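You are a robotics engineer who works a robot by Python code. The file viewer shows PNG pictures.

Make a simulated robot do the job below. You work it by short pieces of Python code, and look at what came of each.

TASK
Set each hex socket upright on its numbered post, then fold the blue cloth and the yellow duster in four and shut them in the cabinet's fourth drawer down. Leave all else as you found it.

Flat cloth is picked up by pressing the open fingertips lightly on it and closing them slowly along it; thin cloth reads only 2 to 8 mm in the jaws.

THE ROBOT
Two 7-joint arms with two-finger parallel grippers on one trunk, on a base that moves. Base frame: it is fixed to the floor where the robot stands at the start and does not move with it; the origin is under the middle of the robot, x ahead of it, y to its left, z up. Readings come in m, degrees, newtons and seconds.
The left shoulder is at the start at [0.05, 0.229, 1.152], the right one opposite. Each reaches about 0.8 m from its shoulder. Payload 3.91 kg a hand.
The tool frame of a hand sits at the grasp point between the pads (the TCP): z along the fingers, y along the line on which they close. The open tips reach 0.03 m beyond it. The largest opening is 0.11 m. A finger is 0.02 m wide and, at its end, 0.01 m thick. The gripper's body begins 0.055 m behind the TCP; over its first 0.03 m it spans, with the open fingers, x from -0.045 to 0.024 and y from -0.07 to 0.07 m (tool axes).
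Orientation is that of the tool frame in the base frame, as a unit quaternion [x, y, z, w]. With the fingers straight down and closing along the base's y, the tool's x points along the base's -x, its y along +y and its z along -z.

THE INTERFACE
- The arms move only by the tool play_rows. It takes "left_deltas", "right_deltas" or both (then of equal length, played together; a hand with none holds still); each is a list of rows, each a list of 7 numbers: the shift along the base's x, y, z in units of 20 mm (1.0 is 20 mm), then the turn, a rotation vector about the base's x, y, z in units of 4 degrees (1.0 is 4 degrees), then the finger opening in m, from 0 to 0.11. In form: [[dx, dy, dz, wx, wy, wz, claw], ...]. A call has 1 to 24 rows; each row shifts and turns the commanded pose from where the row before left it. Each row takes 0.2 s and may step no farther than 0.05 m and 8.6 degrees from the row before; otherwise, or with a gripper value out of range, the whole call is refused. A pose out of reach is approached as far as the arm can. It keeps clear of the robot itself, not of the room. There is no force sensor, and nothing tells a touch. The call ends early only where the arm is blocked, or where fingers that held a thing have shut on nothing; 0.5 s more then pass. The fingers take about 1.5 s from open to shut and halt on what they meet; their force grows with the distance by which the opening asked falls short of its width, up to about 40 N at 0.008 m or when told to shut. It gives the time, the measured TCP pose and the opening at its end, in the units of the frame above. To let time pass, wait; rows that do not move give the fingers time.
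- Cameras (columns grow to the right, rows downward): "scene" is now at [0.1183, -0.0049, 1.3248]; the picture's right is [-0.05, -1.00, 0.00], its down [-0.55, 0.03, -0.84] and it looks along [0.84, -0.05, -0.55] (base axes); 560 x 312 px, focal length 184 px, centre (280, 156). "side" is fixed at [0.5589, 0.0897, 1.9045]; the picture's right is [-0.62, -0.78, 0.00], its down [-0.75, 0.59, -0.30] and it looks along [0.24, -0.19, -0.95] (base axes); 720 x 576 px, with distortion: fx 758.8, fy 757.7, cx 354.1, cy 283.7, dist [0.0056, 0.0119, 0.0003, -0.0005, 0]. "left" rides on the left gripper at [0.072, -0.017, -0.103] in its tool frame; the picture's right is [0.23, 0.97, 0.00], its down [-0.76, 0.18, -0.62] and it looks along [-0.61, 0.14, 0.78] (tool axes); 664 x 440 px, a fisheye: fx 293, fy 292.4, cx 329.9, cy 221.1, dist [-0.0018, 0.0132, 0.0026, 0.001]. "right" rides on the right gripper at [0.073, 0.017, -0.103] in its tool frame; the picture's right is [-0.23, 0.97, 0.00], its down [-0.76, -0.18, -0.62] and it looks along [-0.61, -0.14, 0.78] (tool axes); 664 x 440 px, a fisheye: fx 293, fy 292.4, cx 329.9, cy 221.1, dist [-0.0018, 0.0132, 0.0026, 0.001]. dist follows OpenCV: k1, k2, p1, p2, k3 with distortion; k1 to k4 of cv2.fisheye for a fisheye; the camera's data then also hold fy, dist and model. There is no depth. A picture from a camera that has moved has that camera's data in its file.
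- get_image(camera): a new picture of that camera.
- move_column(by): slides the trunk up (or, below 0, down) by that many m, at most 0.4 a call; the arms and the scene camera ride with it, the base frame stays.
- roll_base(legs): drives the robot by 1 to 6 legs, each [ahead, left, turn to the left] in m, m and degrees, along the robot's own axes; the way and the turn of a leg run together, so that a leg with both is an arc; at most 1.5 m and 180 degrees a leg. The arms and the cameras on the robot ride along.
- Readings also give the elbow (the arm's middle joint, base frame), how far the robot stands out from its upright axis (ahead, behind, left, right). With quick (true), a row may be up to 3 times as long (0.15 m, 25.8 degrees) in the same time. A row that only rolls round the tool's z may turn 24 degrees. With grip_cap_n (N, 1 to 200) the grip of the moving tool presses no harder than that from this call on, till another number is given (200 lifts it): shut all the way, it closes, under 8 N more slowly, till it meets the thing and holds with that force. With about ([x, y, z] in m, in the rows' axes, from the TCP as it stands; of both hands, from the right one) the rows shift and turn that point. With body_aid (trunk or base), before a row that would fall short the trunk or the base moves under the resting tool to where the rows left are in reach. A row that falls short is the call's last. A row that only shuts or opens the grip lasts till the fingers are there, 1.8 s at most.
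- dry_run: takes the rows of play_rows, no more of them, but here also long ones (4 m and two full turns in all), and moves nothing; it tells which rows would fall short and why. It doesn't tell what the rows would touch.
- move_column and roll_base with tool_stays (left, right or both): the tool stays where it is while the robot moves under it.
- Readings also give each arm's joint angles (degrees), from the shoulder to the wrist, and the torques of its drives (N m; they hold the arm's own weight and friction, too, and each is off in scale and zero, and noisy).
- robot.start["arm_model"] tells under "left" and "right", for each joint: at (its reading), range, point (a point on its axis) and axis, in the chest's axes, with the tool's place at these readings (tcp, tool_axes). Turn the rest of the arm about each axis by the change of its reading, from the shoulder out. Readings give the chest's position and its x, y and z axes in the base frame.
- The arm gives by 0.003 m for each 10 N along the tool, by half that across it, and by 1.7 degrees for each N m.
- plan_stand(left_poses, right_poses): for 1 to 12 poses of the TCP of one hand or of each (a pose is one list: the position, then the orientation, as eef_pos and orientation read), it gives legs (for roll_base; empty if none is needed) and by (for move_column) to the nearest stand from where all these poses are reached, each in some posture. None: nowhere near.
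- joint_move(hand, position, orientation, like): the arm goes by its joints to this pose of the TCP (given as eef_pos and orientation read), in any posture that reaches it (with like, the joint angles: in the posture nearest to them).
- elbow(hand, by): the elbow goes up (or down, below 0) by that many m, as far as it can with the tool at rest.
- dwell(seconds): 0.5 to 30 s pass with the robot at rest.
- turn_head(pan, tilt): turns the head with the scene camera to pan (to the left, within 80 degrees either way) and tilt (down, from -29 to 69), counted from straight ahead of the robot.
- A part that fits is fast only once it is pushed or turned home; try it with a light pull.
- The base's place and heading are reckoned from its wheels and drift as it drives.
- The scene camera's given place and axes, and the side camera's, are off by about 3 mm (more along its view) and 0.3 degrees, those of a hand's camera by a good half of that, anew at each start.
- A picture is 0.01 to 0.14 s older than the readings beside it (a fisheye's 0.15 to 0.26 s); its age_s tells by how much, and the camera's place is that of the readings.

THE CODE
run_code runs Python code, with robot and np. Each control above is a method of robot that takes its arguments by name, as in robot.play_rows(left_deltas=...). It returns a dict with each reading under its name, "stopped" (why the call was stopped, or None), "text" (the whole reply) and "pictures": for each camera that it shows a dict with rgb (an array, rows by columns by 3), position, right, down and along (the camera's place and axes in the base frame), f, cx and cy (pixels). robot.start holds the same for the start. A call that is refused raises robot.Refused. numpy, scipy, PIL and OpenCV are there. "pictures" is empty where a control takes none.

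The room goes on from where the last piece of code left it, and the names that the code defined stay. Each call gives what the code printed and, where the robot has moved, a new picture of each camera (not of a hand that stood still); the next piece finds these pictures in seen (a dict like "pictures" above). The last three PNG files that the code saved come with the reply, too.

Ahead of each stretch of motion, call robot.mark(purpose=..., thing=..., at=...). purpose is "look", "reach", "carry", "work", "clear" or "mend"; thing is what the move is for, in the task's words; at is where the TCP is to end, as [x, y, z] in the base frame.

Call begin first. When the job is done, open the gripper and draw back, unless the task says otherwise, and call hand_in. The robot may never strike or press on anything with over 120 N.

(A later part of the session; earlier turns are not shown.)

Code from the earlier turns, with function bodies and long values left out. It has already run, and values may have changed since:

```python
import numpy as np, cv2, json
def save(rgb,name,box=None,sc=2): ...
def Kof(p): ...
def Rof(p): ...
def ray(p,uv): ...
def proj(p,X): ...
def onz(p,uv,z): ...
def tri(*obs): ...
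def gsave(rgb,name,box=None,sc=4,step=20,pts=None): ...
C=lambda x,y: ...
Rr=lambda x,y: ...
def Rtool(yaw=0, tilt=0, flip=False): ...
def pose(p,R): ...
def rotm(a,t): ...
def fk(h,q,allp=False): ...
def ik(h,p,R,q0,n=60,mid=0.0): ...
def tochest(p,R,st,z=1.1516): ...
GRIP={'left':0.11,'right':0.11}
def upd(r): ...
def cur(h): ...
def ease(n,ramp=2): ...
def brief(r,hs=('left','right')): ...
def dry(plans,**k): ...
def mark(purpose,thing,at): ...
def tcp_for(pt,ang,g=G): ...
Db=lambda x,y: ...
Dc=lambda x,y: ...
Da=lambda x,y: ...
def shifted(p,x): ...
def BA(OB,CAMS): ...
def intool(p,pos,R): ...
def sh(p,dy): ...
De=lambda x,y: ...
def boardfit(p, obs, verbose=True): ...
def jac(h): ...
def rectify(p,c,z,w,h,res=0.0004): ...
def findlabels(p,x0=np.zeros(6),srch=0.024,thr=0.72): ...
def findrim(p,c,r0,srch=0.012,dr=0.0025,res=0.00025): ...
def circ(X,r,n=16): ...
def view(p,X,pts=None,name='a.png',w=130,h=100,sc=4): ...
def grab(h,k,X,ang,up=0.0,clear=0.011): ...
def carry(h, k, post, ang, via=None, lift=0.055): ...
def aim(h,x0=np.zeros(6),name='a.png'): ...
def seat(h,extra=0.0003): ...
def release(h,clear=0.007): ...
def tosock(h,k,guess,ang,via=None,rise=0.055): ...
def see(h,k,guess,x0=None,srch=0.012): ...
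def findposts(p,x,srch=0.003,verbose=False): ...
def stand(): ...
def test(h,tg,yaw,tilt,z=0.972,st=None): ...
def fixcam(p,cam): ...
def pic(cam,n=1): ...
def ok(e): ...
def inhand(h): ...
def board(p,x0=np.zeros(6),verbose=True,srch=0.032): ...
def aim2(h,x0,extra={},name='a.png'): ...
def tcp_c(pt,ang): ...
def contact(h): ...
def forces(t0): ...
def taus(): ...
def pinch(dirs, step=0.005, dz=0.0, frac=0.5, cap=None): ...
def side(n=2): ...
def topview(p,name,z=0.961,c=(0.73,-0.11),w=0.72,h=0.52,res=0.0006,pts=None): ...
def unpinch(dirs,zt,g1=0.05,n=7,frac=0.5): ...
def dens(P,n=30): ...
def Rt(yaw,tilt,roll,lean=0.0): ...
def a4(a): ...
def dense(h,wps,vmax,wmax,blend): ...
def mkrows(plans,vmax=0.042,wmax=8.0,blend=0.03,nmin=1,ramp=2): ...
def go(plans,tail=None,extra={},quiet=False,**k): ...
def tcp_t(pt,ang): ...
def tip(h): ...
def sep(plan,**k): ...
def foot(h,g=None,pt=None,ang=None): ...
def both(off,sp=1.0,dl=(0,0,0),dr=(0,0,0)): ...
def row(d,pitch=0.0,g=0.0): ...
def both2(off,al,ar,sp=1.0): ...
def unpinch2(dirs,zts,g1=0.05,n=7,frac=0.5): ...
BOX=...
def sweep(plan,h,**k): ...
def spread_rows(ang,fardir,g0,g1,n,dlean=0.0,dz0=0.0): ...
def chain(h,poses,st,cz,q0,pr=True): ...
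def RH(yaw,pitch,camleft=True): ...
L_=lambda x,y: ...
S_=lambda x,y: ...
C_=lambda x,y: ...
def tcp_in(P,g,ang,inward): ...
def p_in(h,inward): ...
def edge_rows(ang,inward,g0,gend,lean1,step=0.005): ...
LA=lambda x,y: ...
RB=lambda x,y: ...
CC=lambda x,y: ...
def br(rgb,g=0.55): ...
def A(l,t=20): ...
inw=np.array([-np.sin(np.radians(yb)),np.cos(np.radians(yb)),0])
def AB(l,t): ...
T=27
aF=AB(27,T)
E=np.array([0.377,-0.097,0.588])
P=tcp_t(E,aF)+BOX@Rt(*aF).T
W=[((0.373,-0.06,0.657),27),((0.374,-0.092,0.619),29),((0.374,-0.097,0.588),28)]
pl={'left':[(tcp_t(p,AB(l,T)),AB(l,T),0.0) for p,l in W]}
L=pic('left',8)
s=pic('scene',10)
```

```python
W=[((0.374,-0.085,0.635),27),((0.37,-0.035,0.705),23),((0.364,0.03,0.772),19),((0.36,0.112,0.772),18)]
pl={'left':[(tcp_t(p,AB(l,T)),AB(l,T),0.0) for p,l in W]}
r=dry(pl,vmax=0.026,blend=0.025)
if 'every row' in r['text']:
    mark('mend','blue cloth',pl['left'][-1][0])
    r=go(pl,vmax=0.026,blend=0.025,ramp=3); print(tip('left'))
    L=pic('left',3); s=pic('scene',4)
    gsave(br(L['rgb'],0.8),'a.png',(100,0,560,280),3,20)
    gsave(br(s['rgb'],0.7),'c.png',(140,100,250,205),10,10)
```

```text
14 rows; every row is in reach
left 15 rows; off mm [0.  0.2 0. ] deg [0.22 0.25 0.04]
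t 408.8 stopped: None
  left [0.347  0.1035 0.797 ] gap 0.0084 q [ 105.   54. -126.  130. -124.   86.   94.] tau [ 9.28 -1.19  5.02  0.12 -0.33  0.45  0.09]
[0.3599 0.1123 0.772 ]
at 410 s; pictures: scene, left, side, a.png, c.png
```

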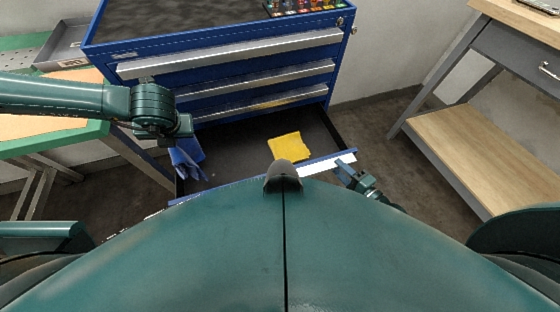

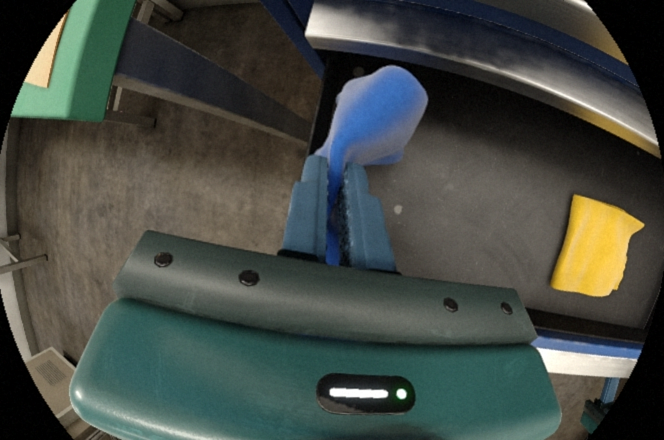

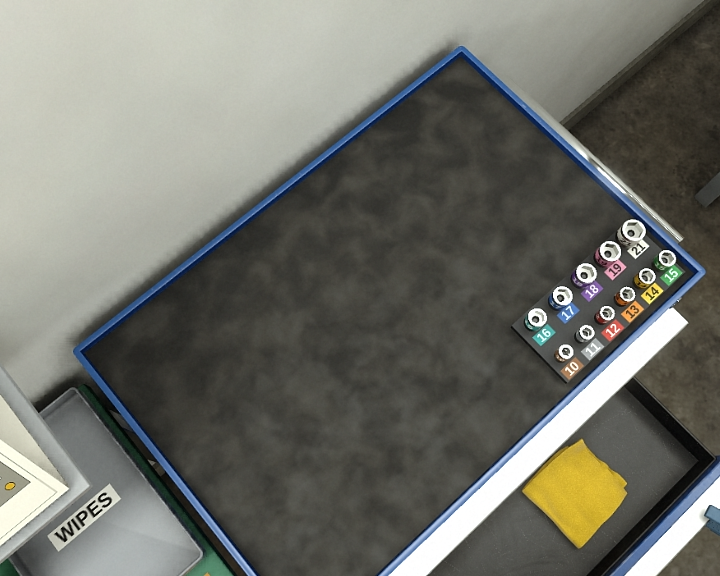

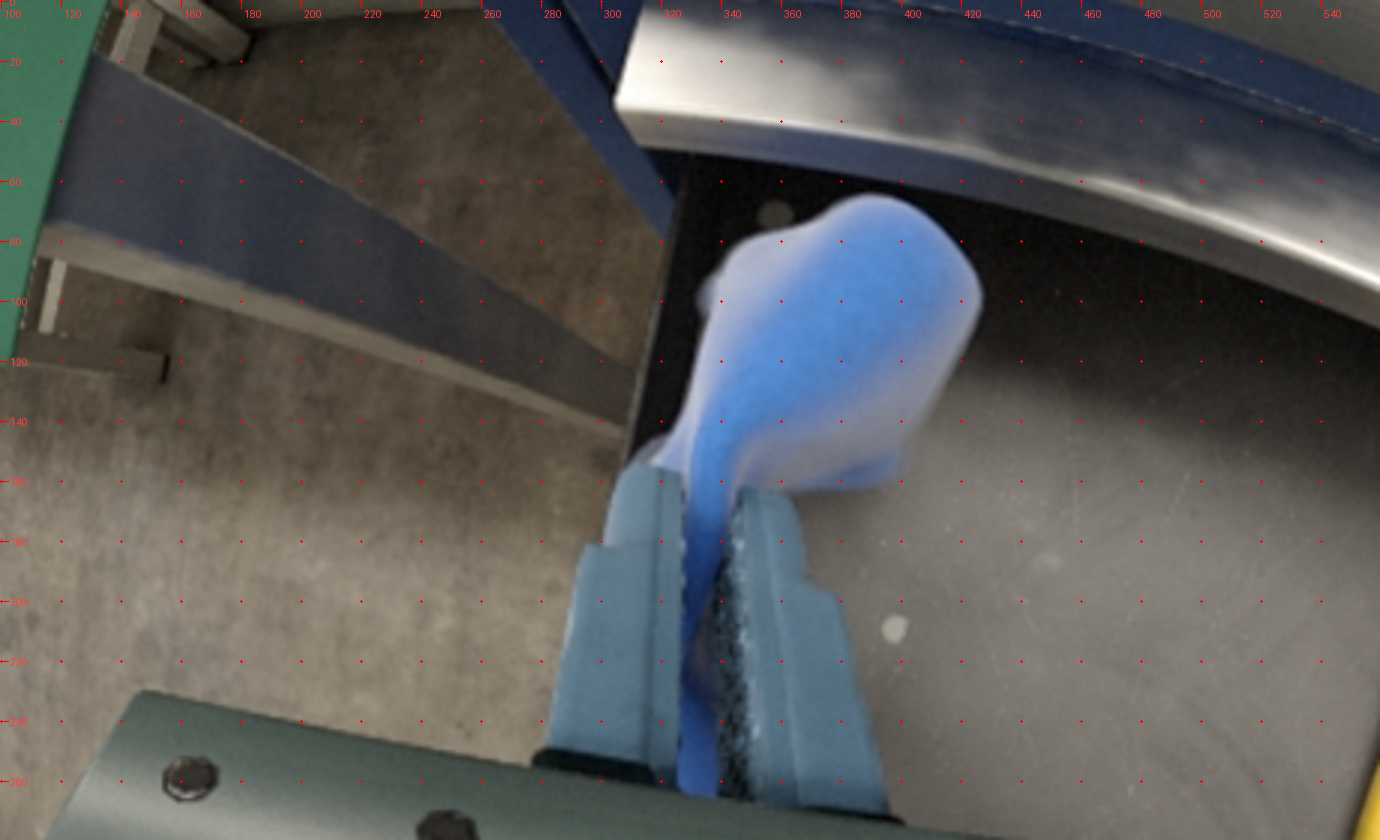

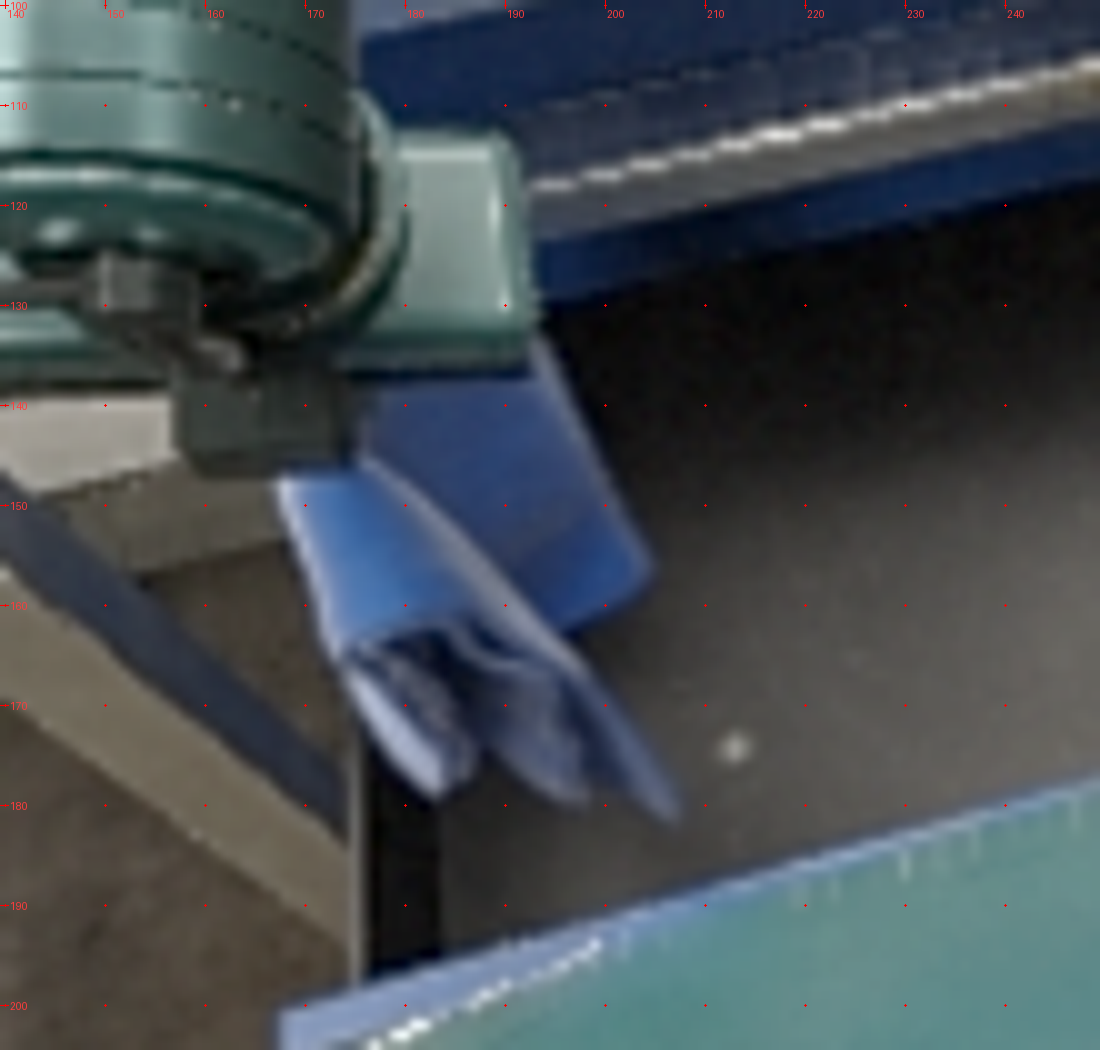

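```python
L=pic('left',4); s=pic('scene',6); t2=tip('left')
X,e=tri((s,(204.5,156.5)),(L,(398,158))); print('far bottom',X,X-t2,e)
X,e=tri((s,(196,162.5)),(L,(362,163))); print('edge',X,X-t2,e)
for z in (0.585,0.59,0.60): print(onz(s,(207,181.5),z))
gsave(br(L['rgb'],0.8),'a.png',(300,50,440,180),8,10)
gsave(br(s['rgb'],0.7),'c.png',(160,125,220,190),16,5)
```

```text
far bottom [0.3888 0.0771 0.6125] [ 0.0289 -0.0352 -0.1595] [0.0035 0.0035]
edge [0.3741 0.1112 0.6085] [ 0.0142 -0.0011 -0.1635] [0.0055 0.0055]
[0.3029 0.0797 0.585 ]
[0.3001 0.0782 0.59  ]
[0.2947 0.0752 0.6   ]
at 410 s; pictures: a.png, c.png
```

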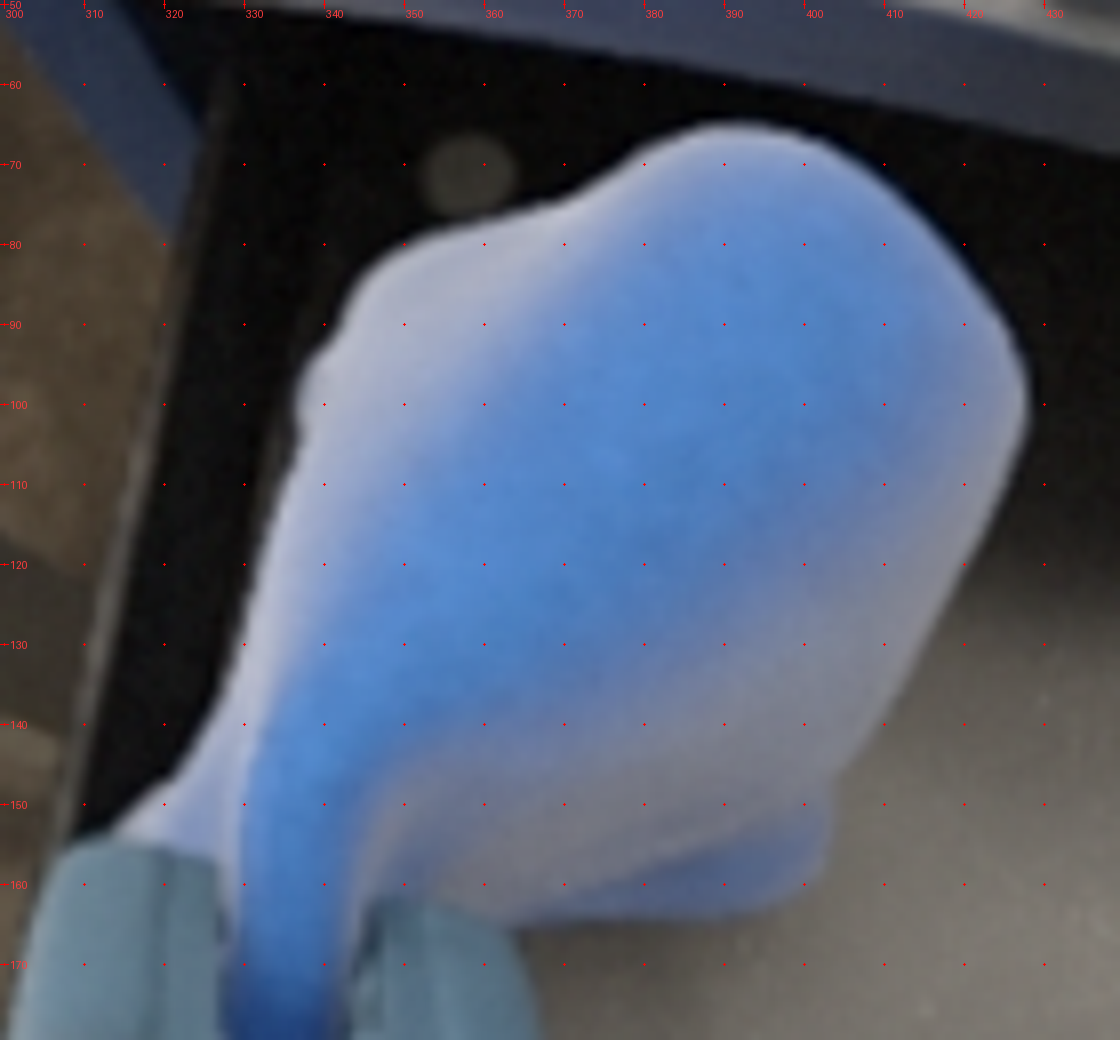

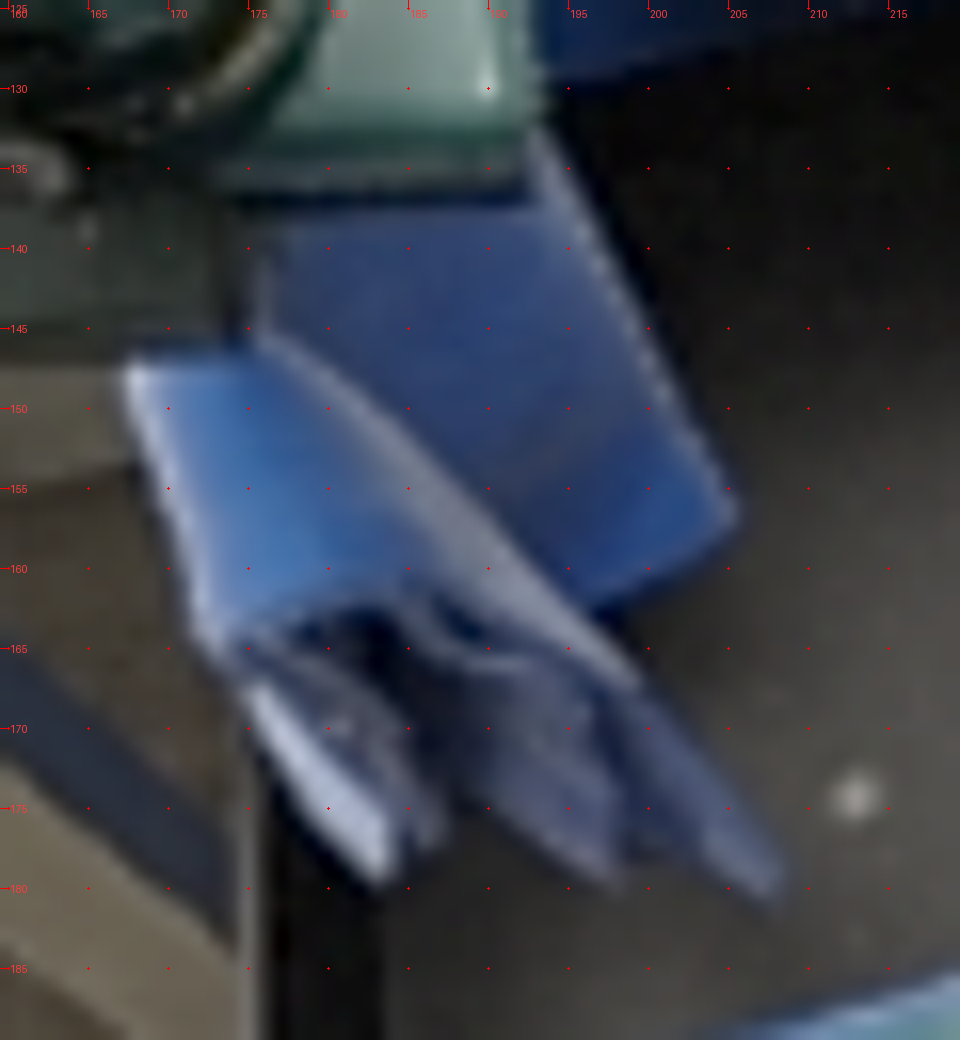

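```python
W=[((0.349,0.119,0.754),18),((0.376,0.110,0.727),19),((0.353,0.045,0.721),23),((0.350,0.0,0.704),25),((0.352,-0.02,0.691),26)]
pl={'left':[(tcp_t(p,AB(l,T)),AB(l,T),0.0) for p,l in W]}
r=dry(pl,vmax=0.014,blend=0.008)
if 'every row' in r['text']:
    mark('mend','blue cloth',tcp_t((0.364,-0.105,0.588),AB(28,T)))
    r=go(pl,vmax=0.014,blend=0.008,ramp=2); print(tip('left'))
    L=pic('left',3); s=pic('scene',4)
    gsave(br(L['rgb'],0.8),'a.png',(200,0,480,280),4,20)
    gsave(br(s['rgb'],0.7),'c.png',(165,110,275,205),10,10)
```

```text
17 rows; every row is in reach
left 17 rows; off mm [-0.5 -0.5  0.1] deg [-0.3  -0.01 -0.09]
t 414.0 stopped: None
  left [ 0.3386 -0.0326  0.7147] gap 0.0084 q [  86.   21. -118.  106. -122.   94.  104.] tau [12.79  0.65  4.9   0.47 -0.29  0.6   0.04]
[ 0.3515 -0.0206  0.691 ]
at 414 s; pictures: scene, left, side, a.png, c.png
```

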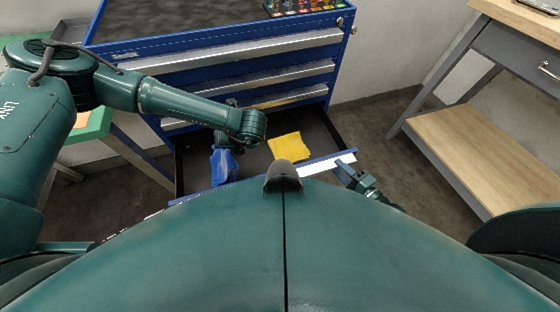

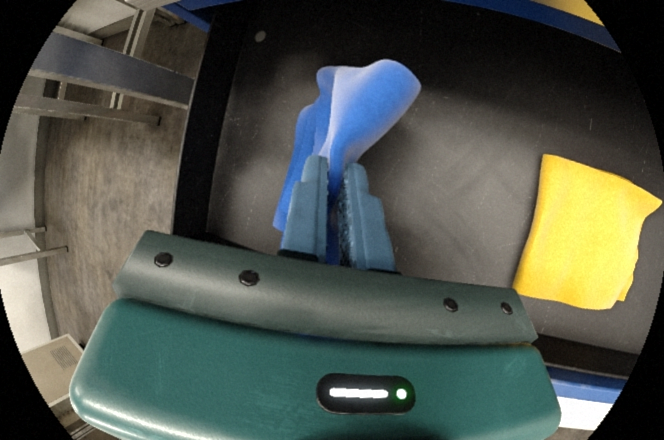

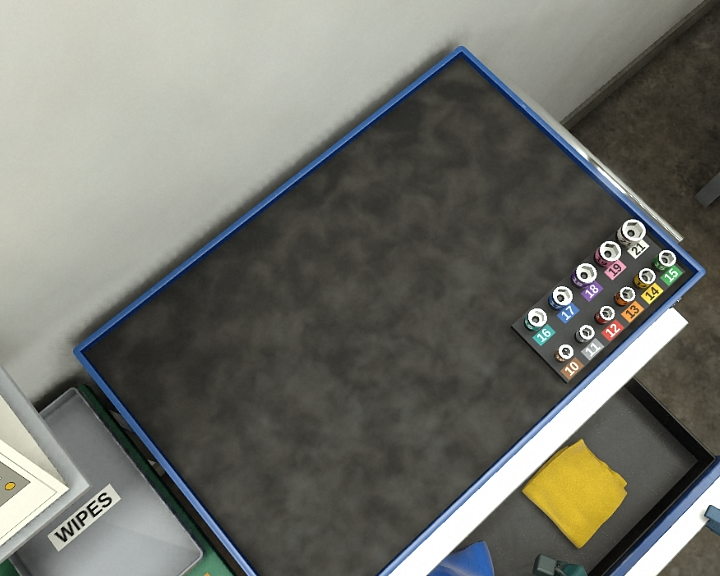

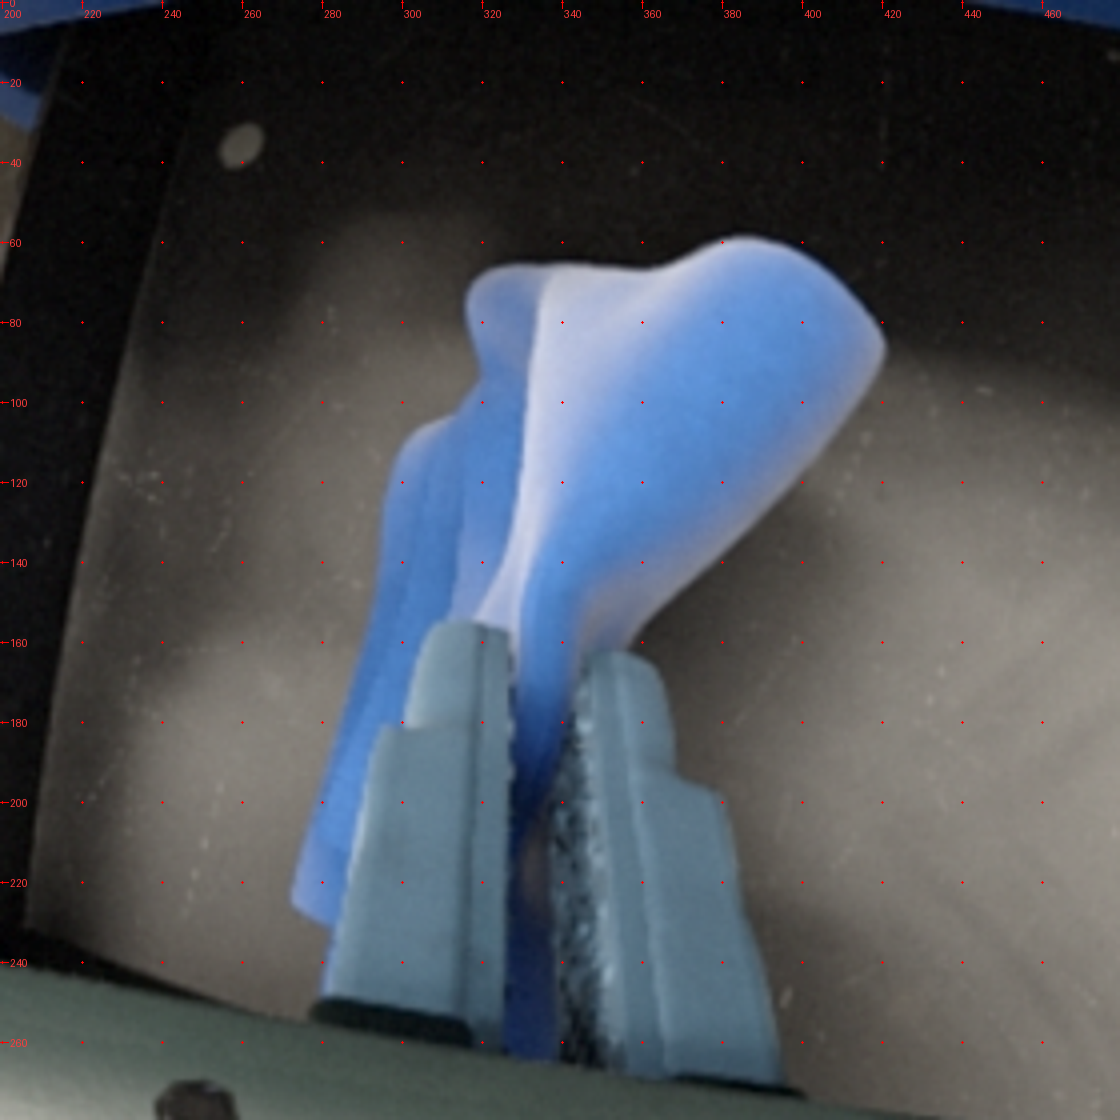

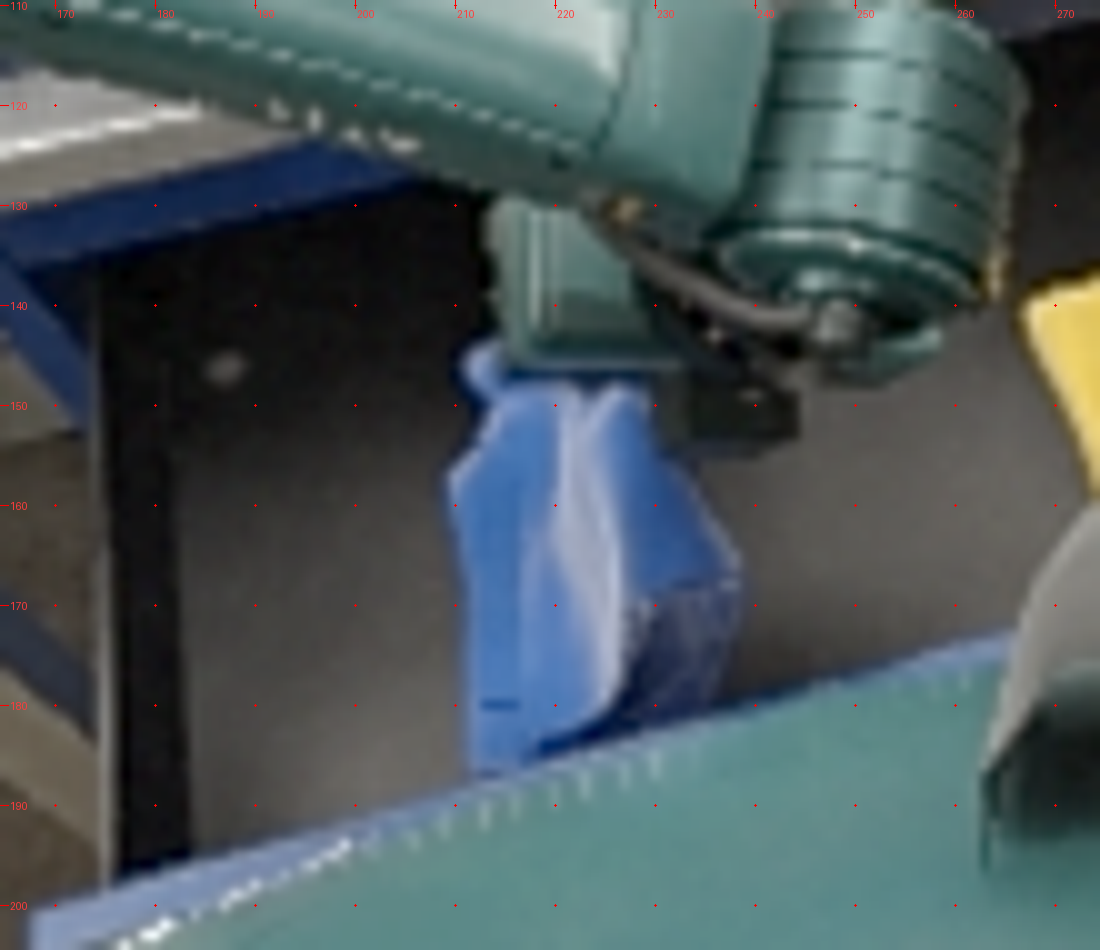

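```python
L=pic('left',8); s=pic('scene',10); sd=side(4)
for uv in ((273,224),(283,213),(293,150),(297,118),(303,107),(313,103)): print(uv,onz(L,uv,0.58).round(3))
print('bend',tri((L,(299,112)),(s,(209.5,158))))
print('top corner',tri((L,(317,74)),(s,(211,146))))
print('near 2nd',tri((L,(273,224)),(s,(211.3,186.5))))
gsave(br(L['rgb'],0.8),'a.png',(270,50,370,160),10,10)
topview(L,'b.png',0.58,(0.36,0.02),0.24,0.24,0.00025)
gsave(br(sd['rgb'],0.8),'c.png',(420,510,540,576),8,10)
```

```text
(273, 224) [0.282 0.067 0.58 ]
(283, 213) [0.296 0.059 0.58 ]
(293, 150) [0.36  0.063 0.58 ]
(297, 118) [0.392 0.068 0.58 ]
(303, 107) [0.404 0.064 0.58 ]
(313, 103) [0.41  0.055 0.58 ]
bend (array([0.3973, 0.0638, 0.5868]), array([0.0002, 0.0002]))
top corner (array([0.432 , 0.0465, 0.6094]), array([0.0024, 0.0024]))
near 2nd (array([0.282 , 0.0674, 0.5806]), array([0.0005, 0.0005]))
at 414 s; pictures: a.png, b.png, c.png
```

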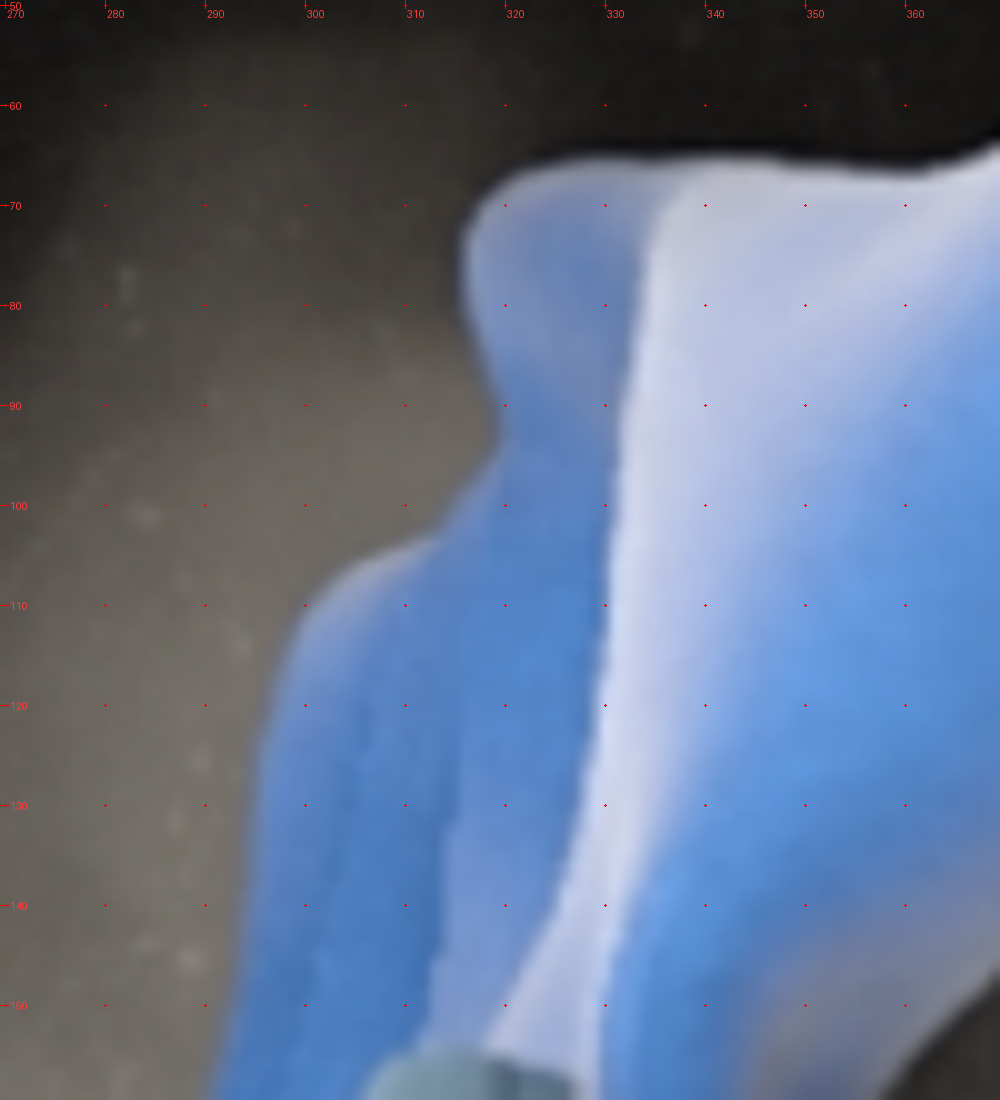

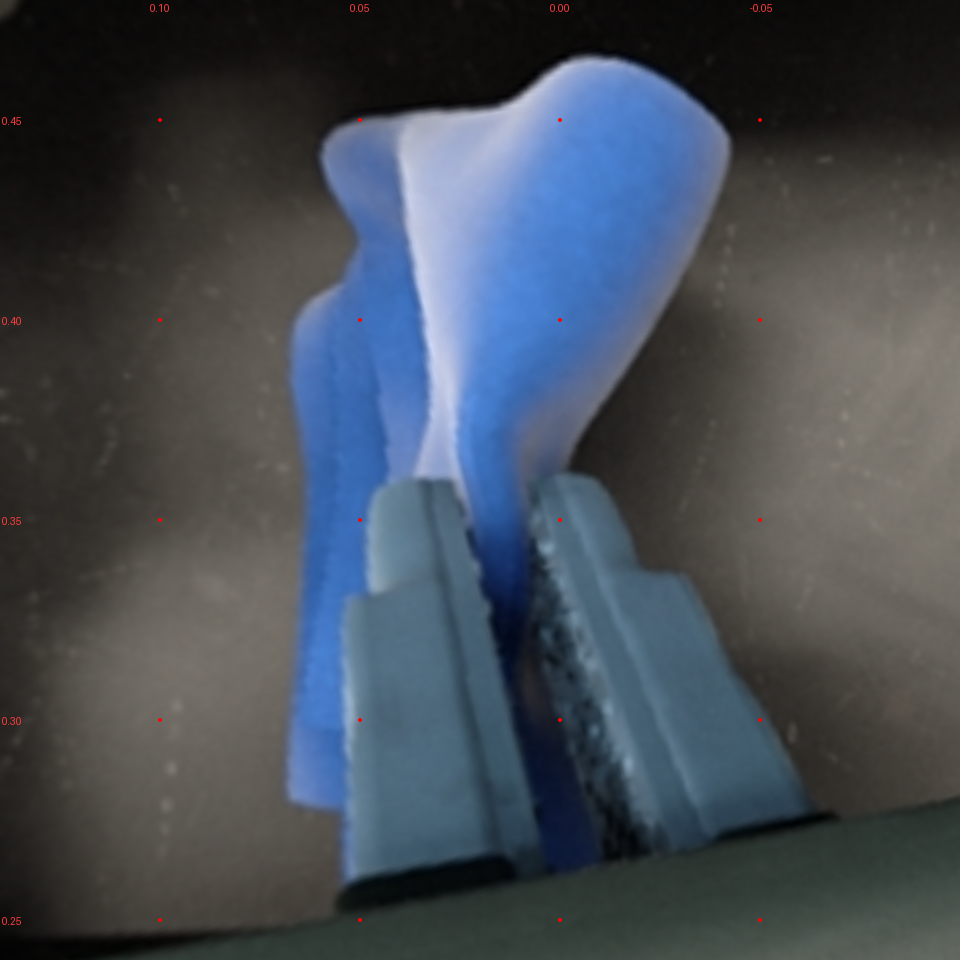

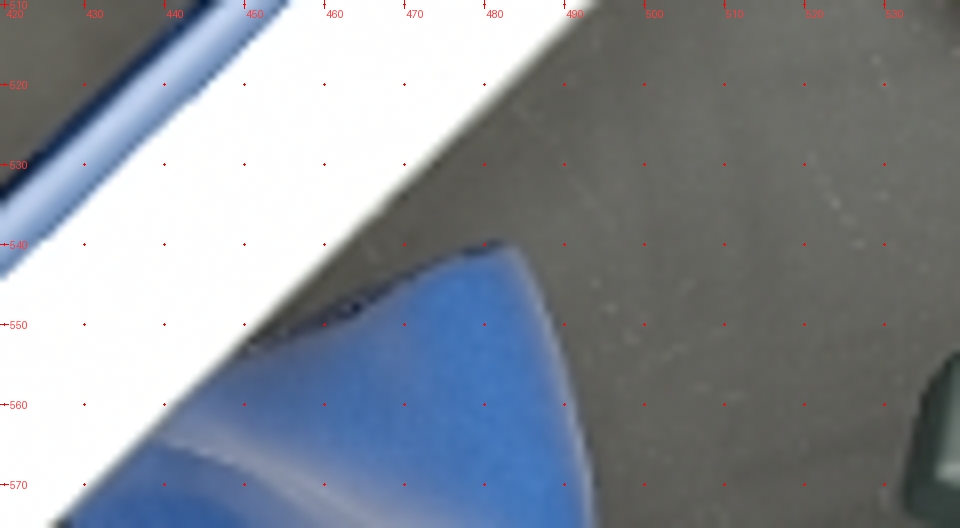

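```python
W=[((0.352,-0.062,0.662),28,25),((0.355,-0.098,0.622),30,23),((0.357,-0.103,0.588),29,22)]
pl={'left':[(tcp_t(p,AB(l,t)),AB(l,t),0.0) for p,l,t in W]}
P=pl['left'][-1][0]+BOX@Rt(*AB(29,22)).T; print(P[[2,3,8,9,10,11]].round(3))
r=dry(pl,vmax=0.015,blend=0.015)
if 'every row' in r['text']:
    mark('carry','blue cloth',pl['left'][-1][0])
    r=go(pl,vmax=0.015,blend=0.015,ramp=2); print(tip('left'))
    L=pic('left',4); s=pic('scene',6); sd=side(3)
    gsave(br(L['rgb'],0.8),'a.png',(100,0,560,280),3,20)
    topview(L,'b.png',0.585,(0.36,-0.04),0.3,0.26,0.0003)
    gsave(br(s['rgb'],0.7),'c.png',(195,125,275,195),14,5)
```

```text
[[ 0.307 -0.2    0.615]
 [ 0.286 -0.228  0.663]
 [ 0.284 -0.114  0.654]
 [ 0.273 -0.128  0.678]
 [ 0.286 -0.158  0.63 ]
 [ 0.275 -0.172  0.654]]
12 rows; every row is in reach
left 12 rows; off mm [ 0.3 -0.8  0.1] deg [ 0.34 -0.17  0.27]
t 416.9 stopped: None
  left [ 0.3468 -0.1175  0.612 ] gap 0.0084 q [  71.    0. -118.   69. -120.   89.   95.] tau [13.75 -0.54  3.77  0.14 -0.27  0.54  0.07]
[ 0.3573 -0.1036  0.5882]
at 417 s; pictures: scene, left, side, a.png, b.png, c.png
```

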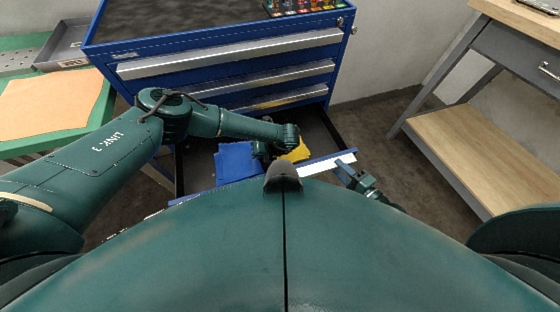

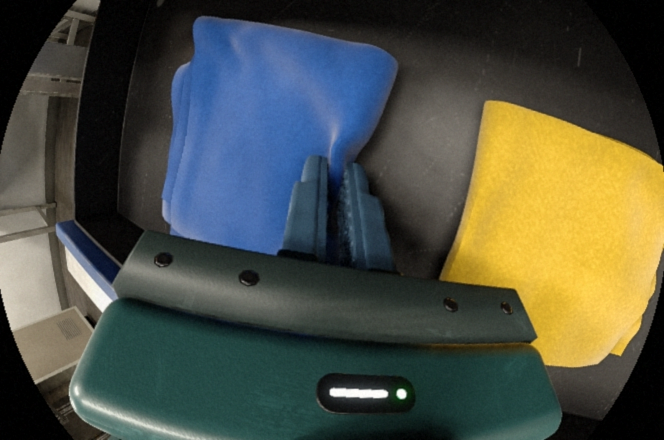

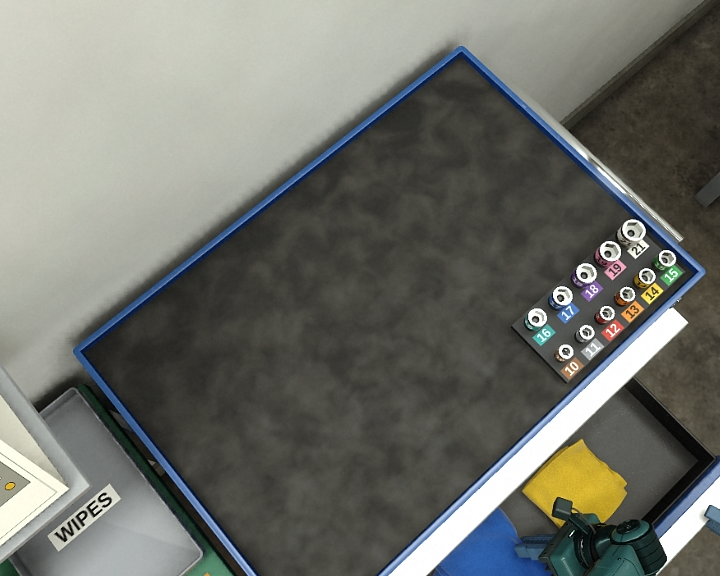

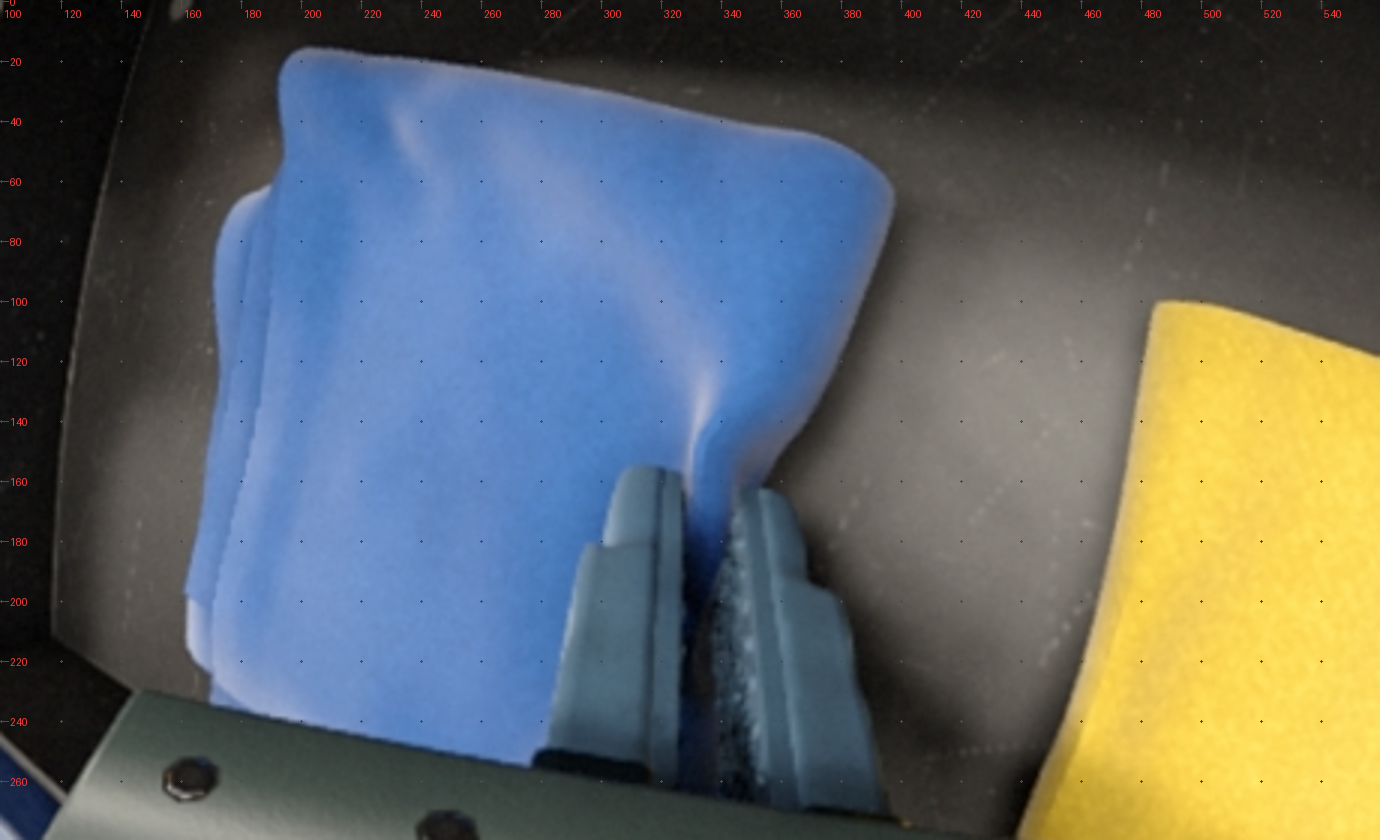

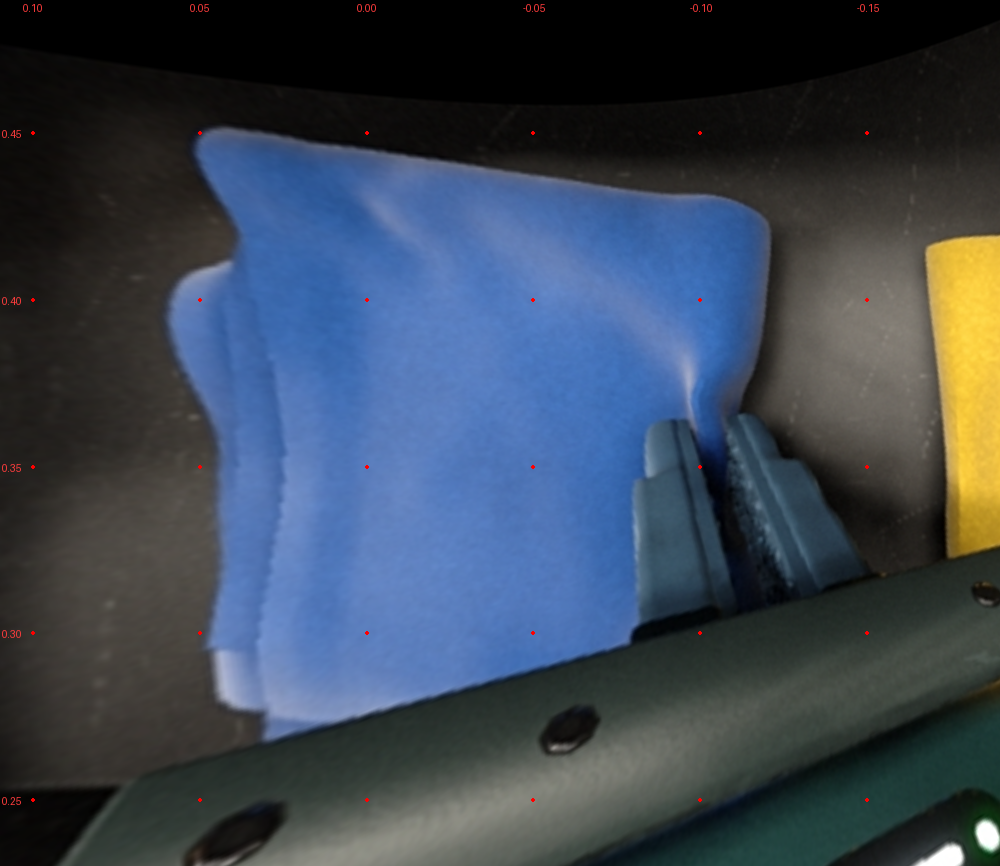

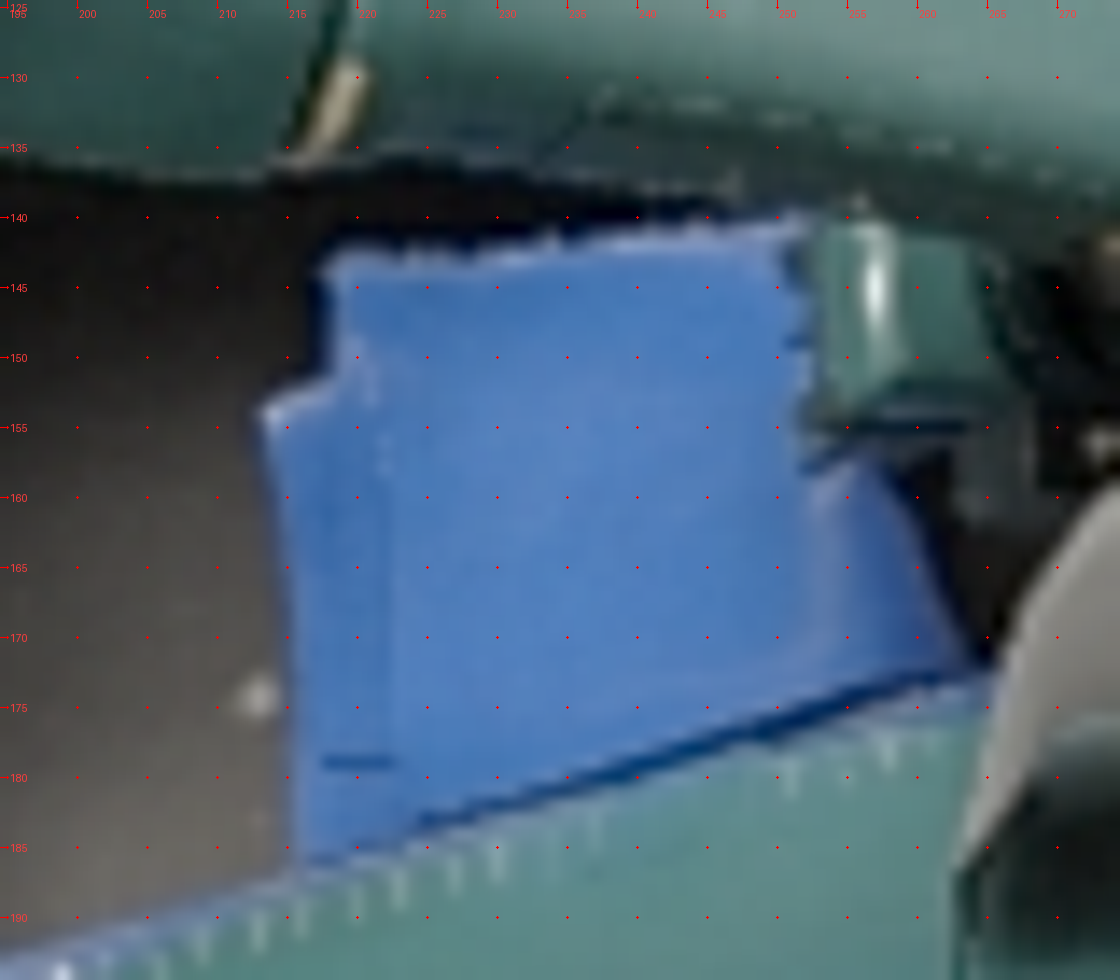

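```python
dv=-inw*np.cos(np.radians(29))+np.array([0,0,np.sin(np.radians(29))])
gp=0.0084; rw=[]
for g in (0.015,0.015,0.022,0.029,0.038):
    rw.append([float(v) for v in list(dv*(g-gp)*0.5/0.02)+[0,0,0,g]]); gp=g
mark('clear','blue cloth',tcp_t((0.34,-0.03,0.79),AB(5,22)))
r=upd(robot.play_rows(left_deltas=rw)); GRIP['left']=0.038
print(tip('left'),r['left_finger_gap'])
pl={'left':[(tcp_t((0.356,-0.135,0.645),AB(26,22)),AB(26,22),0.038,0.7),(tcp_t((0.35,-0.09,0.73),AB(14,22)),AB(14,22),0.05),(tcp_t((0.34,-0.02,0.79),AB(3,22)),AB(3,22),0.07)]}
r=go(pl)
s=pic('scene',6); sd=side(4); L=pic('left',4)
gsave(br(s['rgb'],0.7),'a.png',(170,100,360,205),7,10)
gsave(br(sd['rgb'],0.8),'b.png',(420,400,680,576),5,10)
gsave(br(L['rgb'],0.8),'c.png',None,2,40)
```

```text
[ 0.3579 -0.1162  0.5959] 0.0381
left 9 rows; off mm [-0.3  0.6 -0.3] deg [-0.05 -0.57 -0.19]
t 420.8 stopped: None
  left [ 0.3287 -0.0213  0.817 ] gap 0.0707 q [  93.   42. -104.  125. -116.   87.  103.] tau [11.67  0.05  5.42 -0.07 -0.2   0.22  0.07]
at 421 s; pictures: scene, left, side, a.png, b.png, c.png
```

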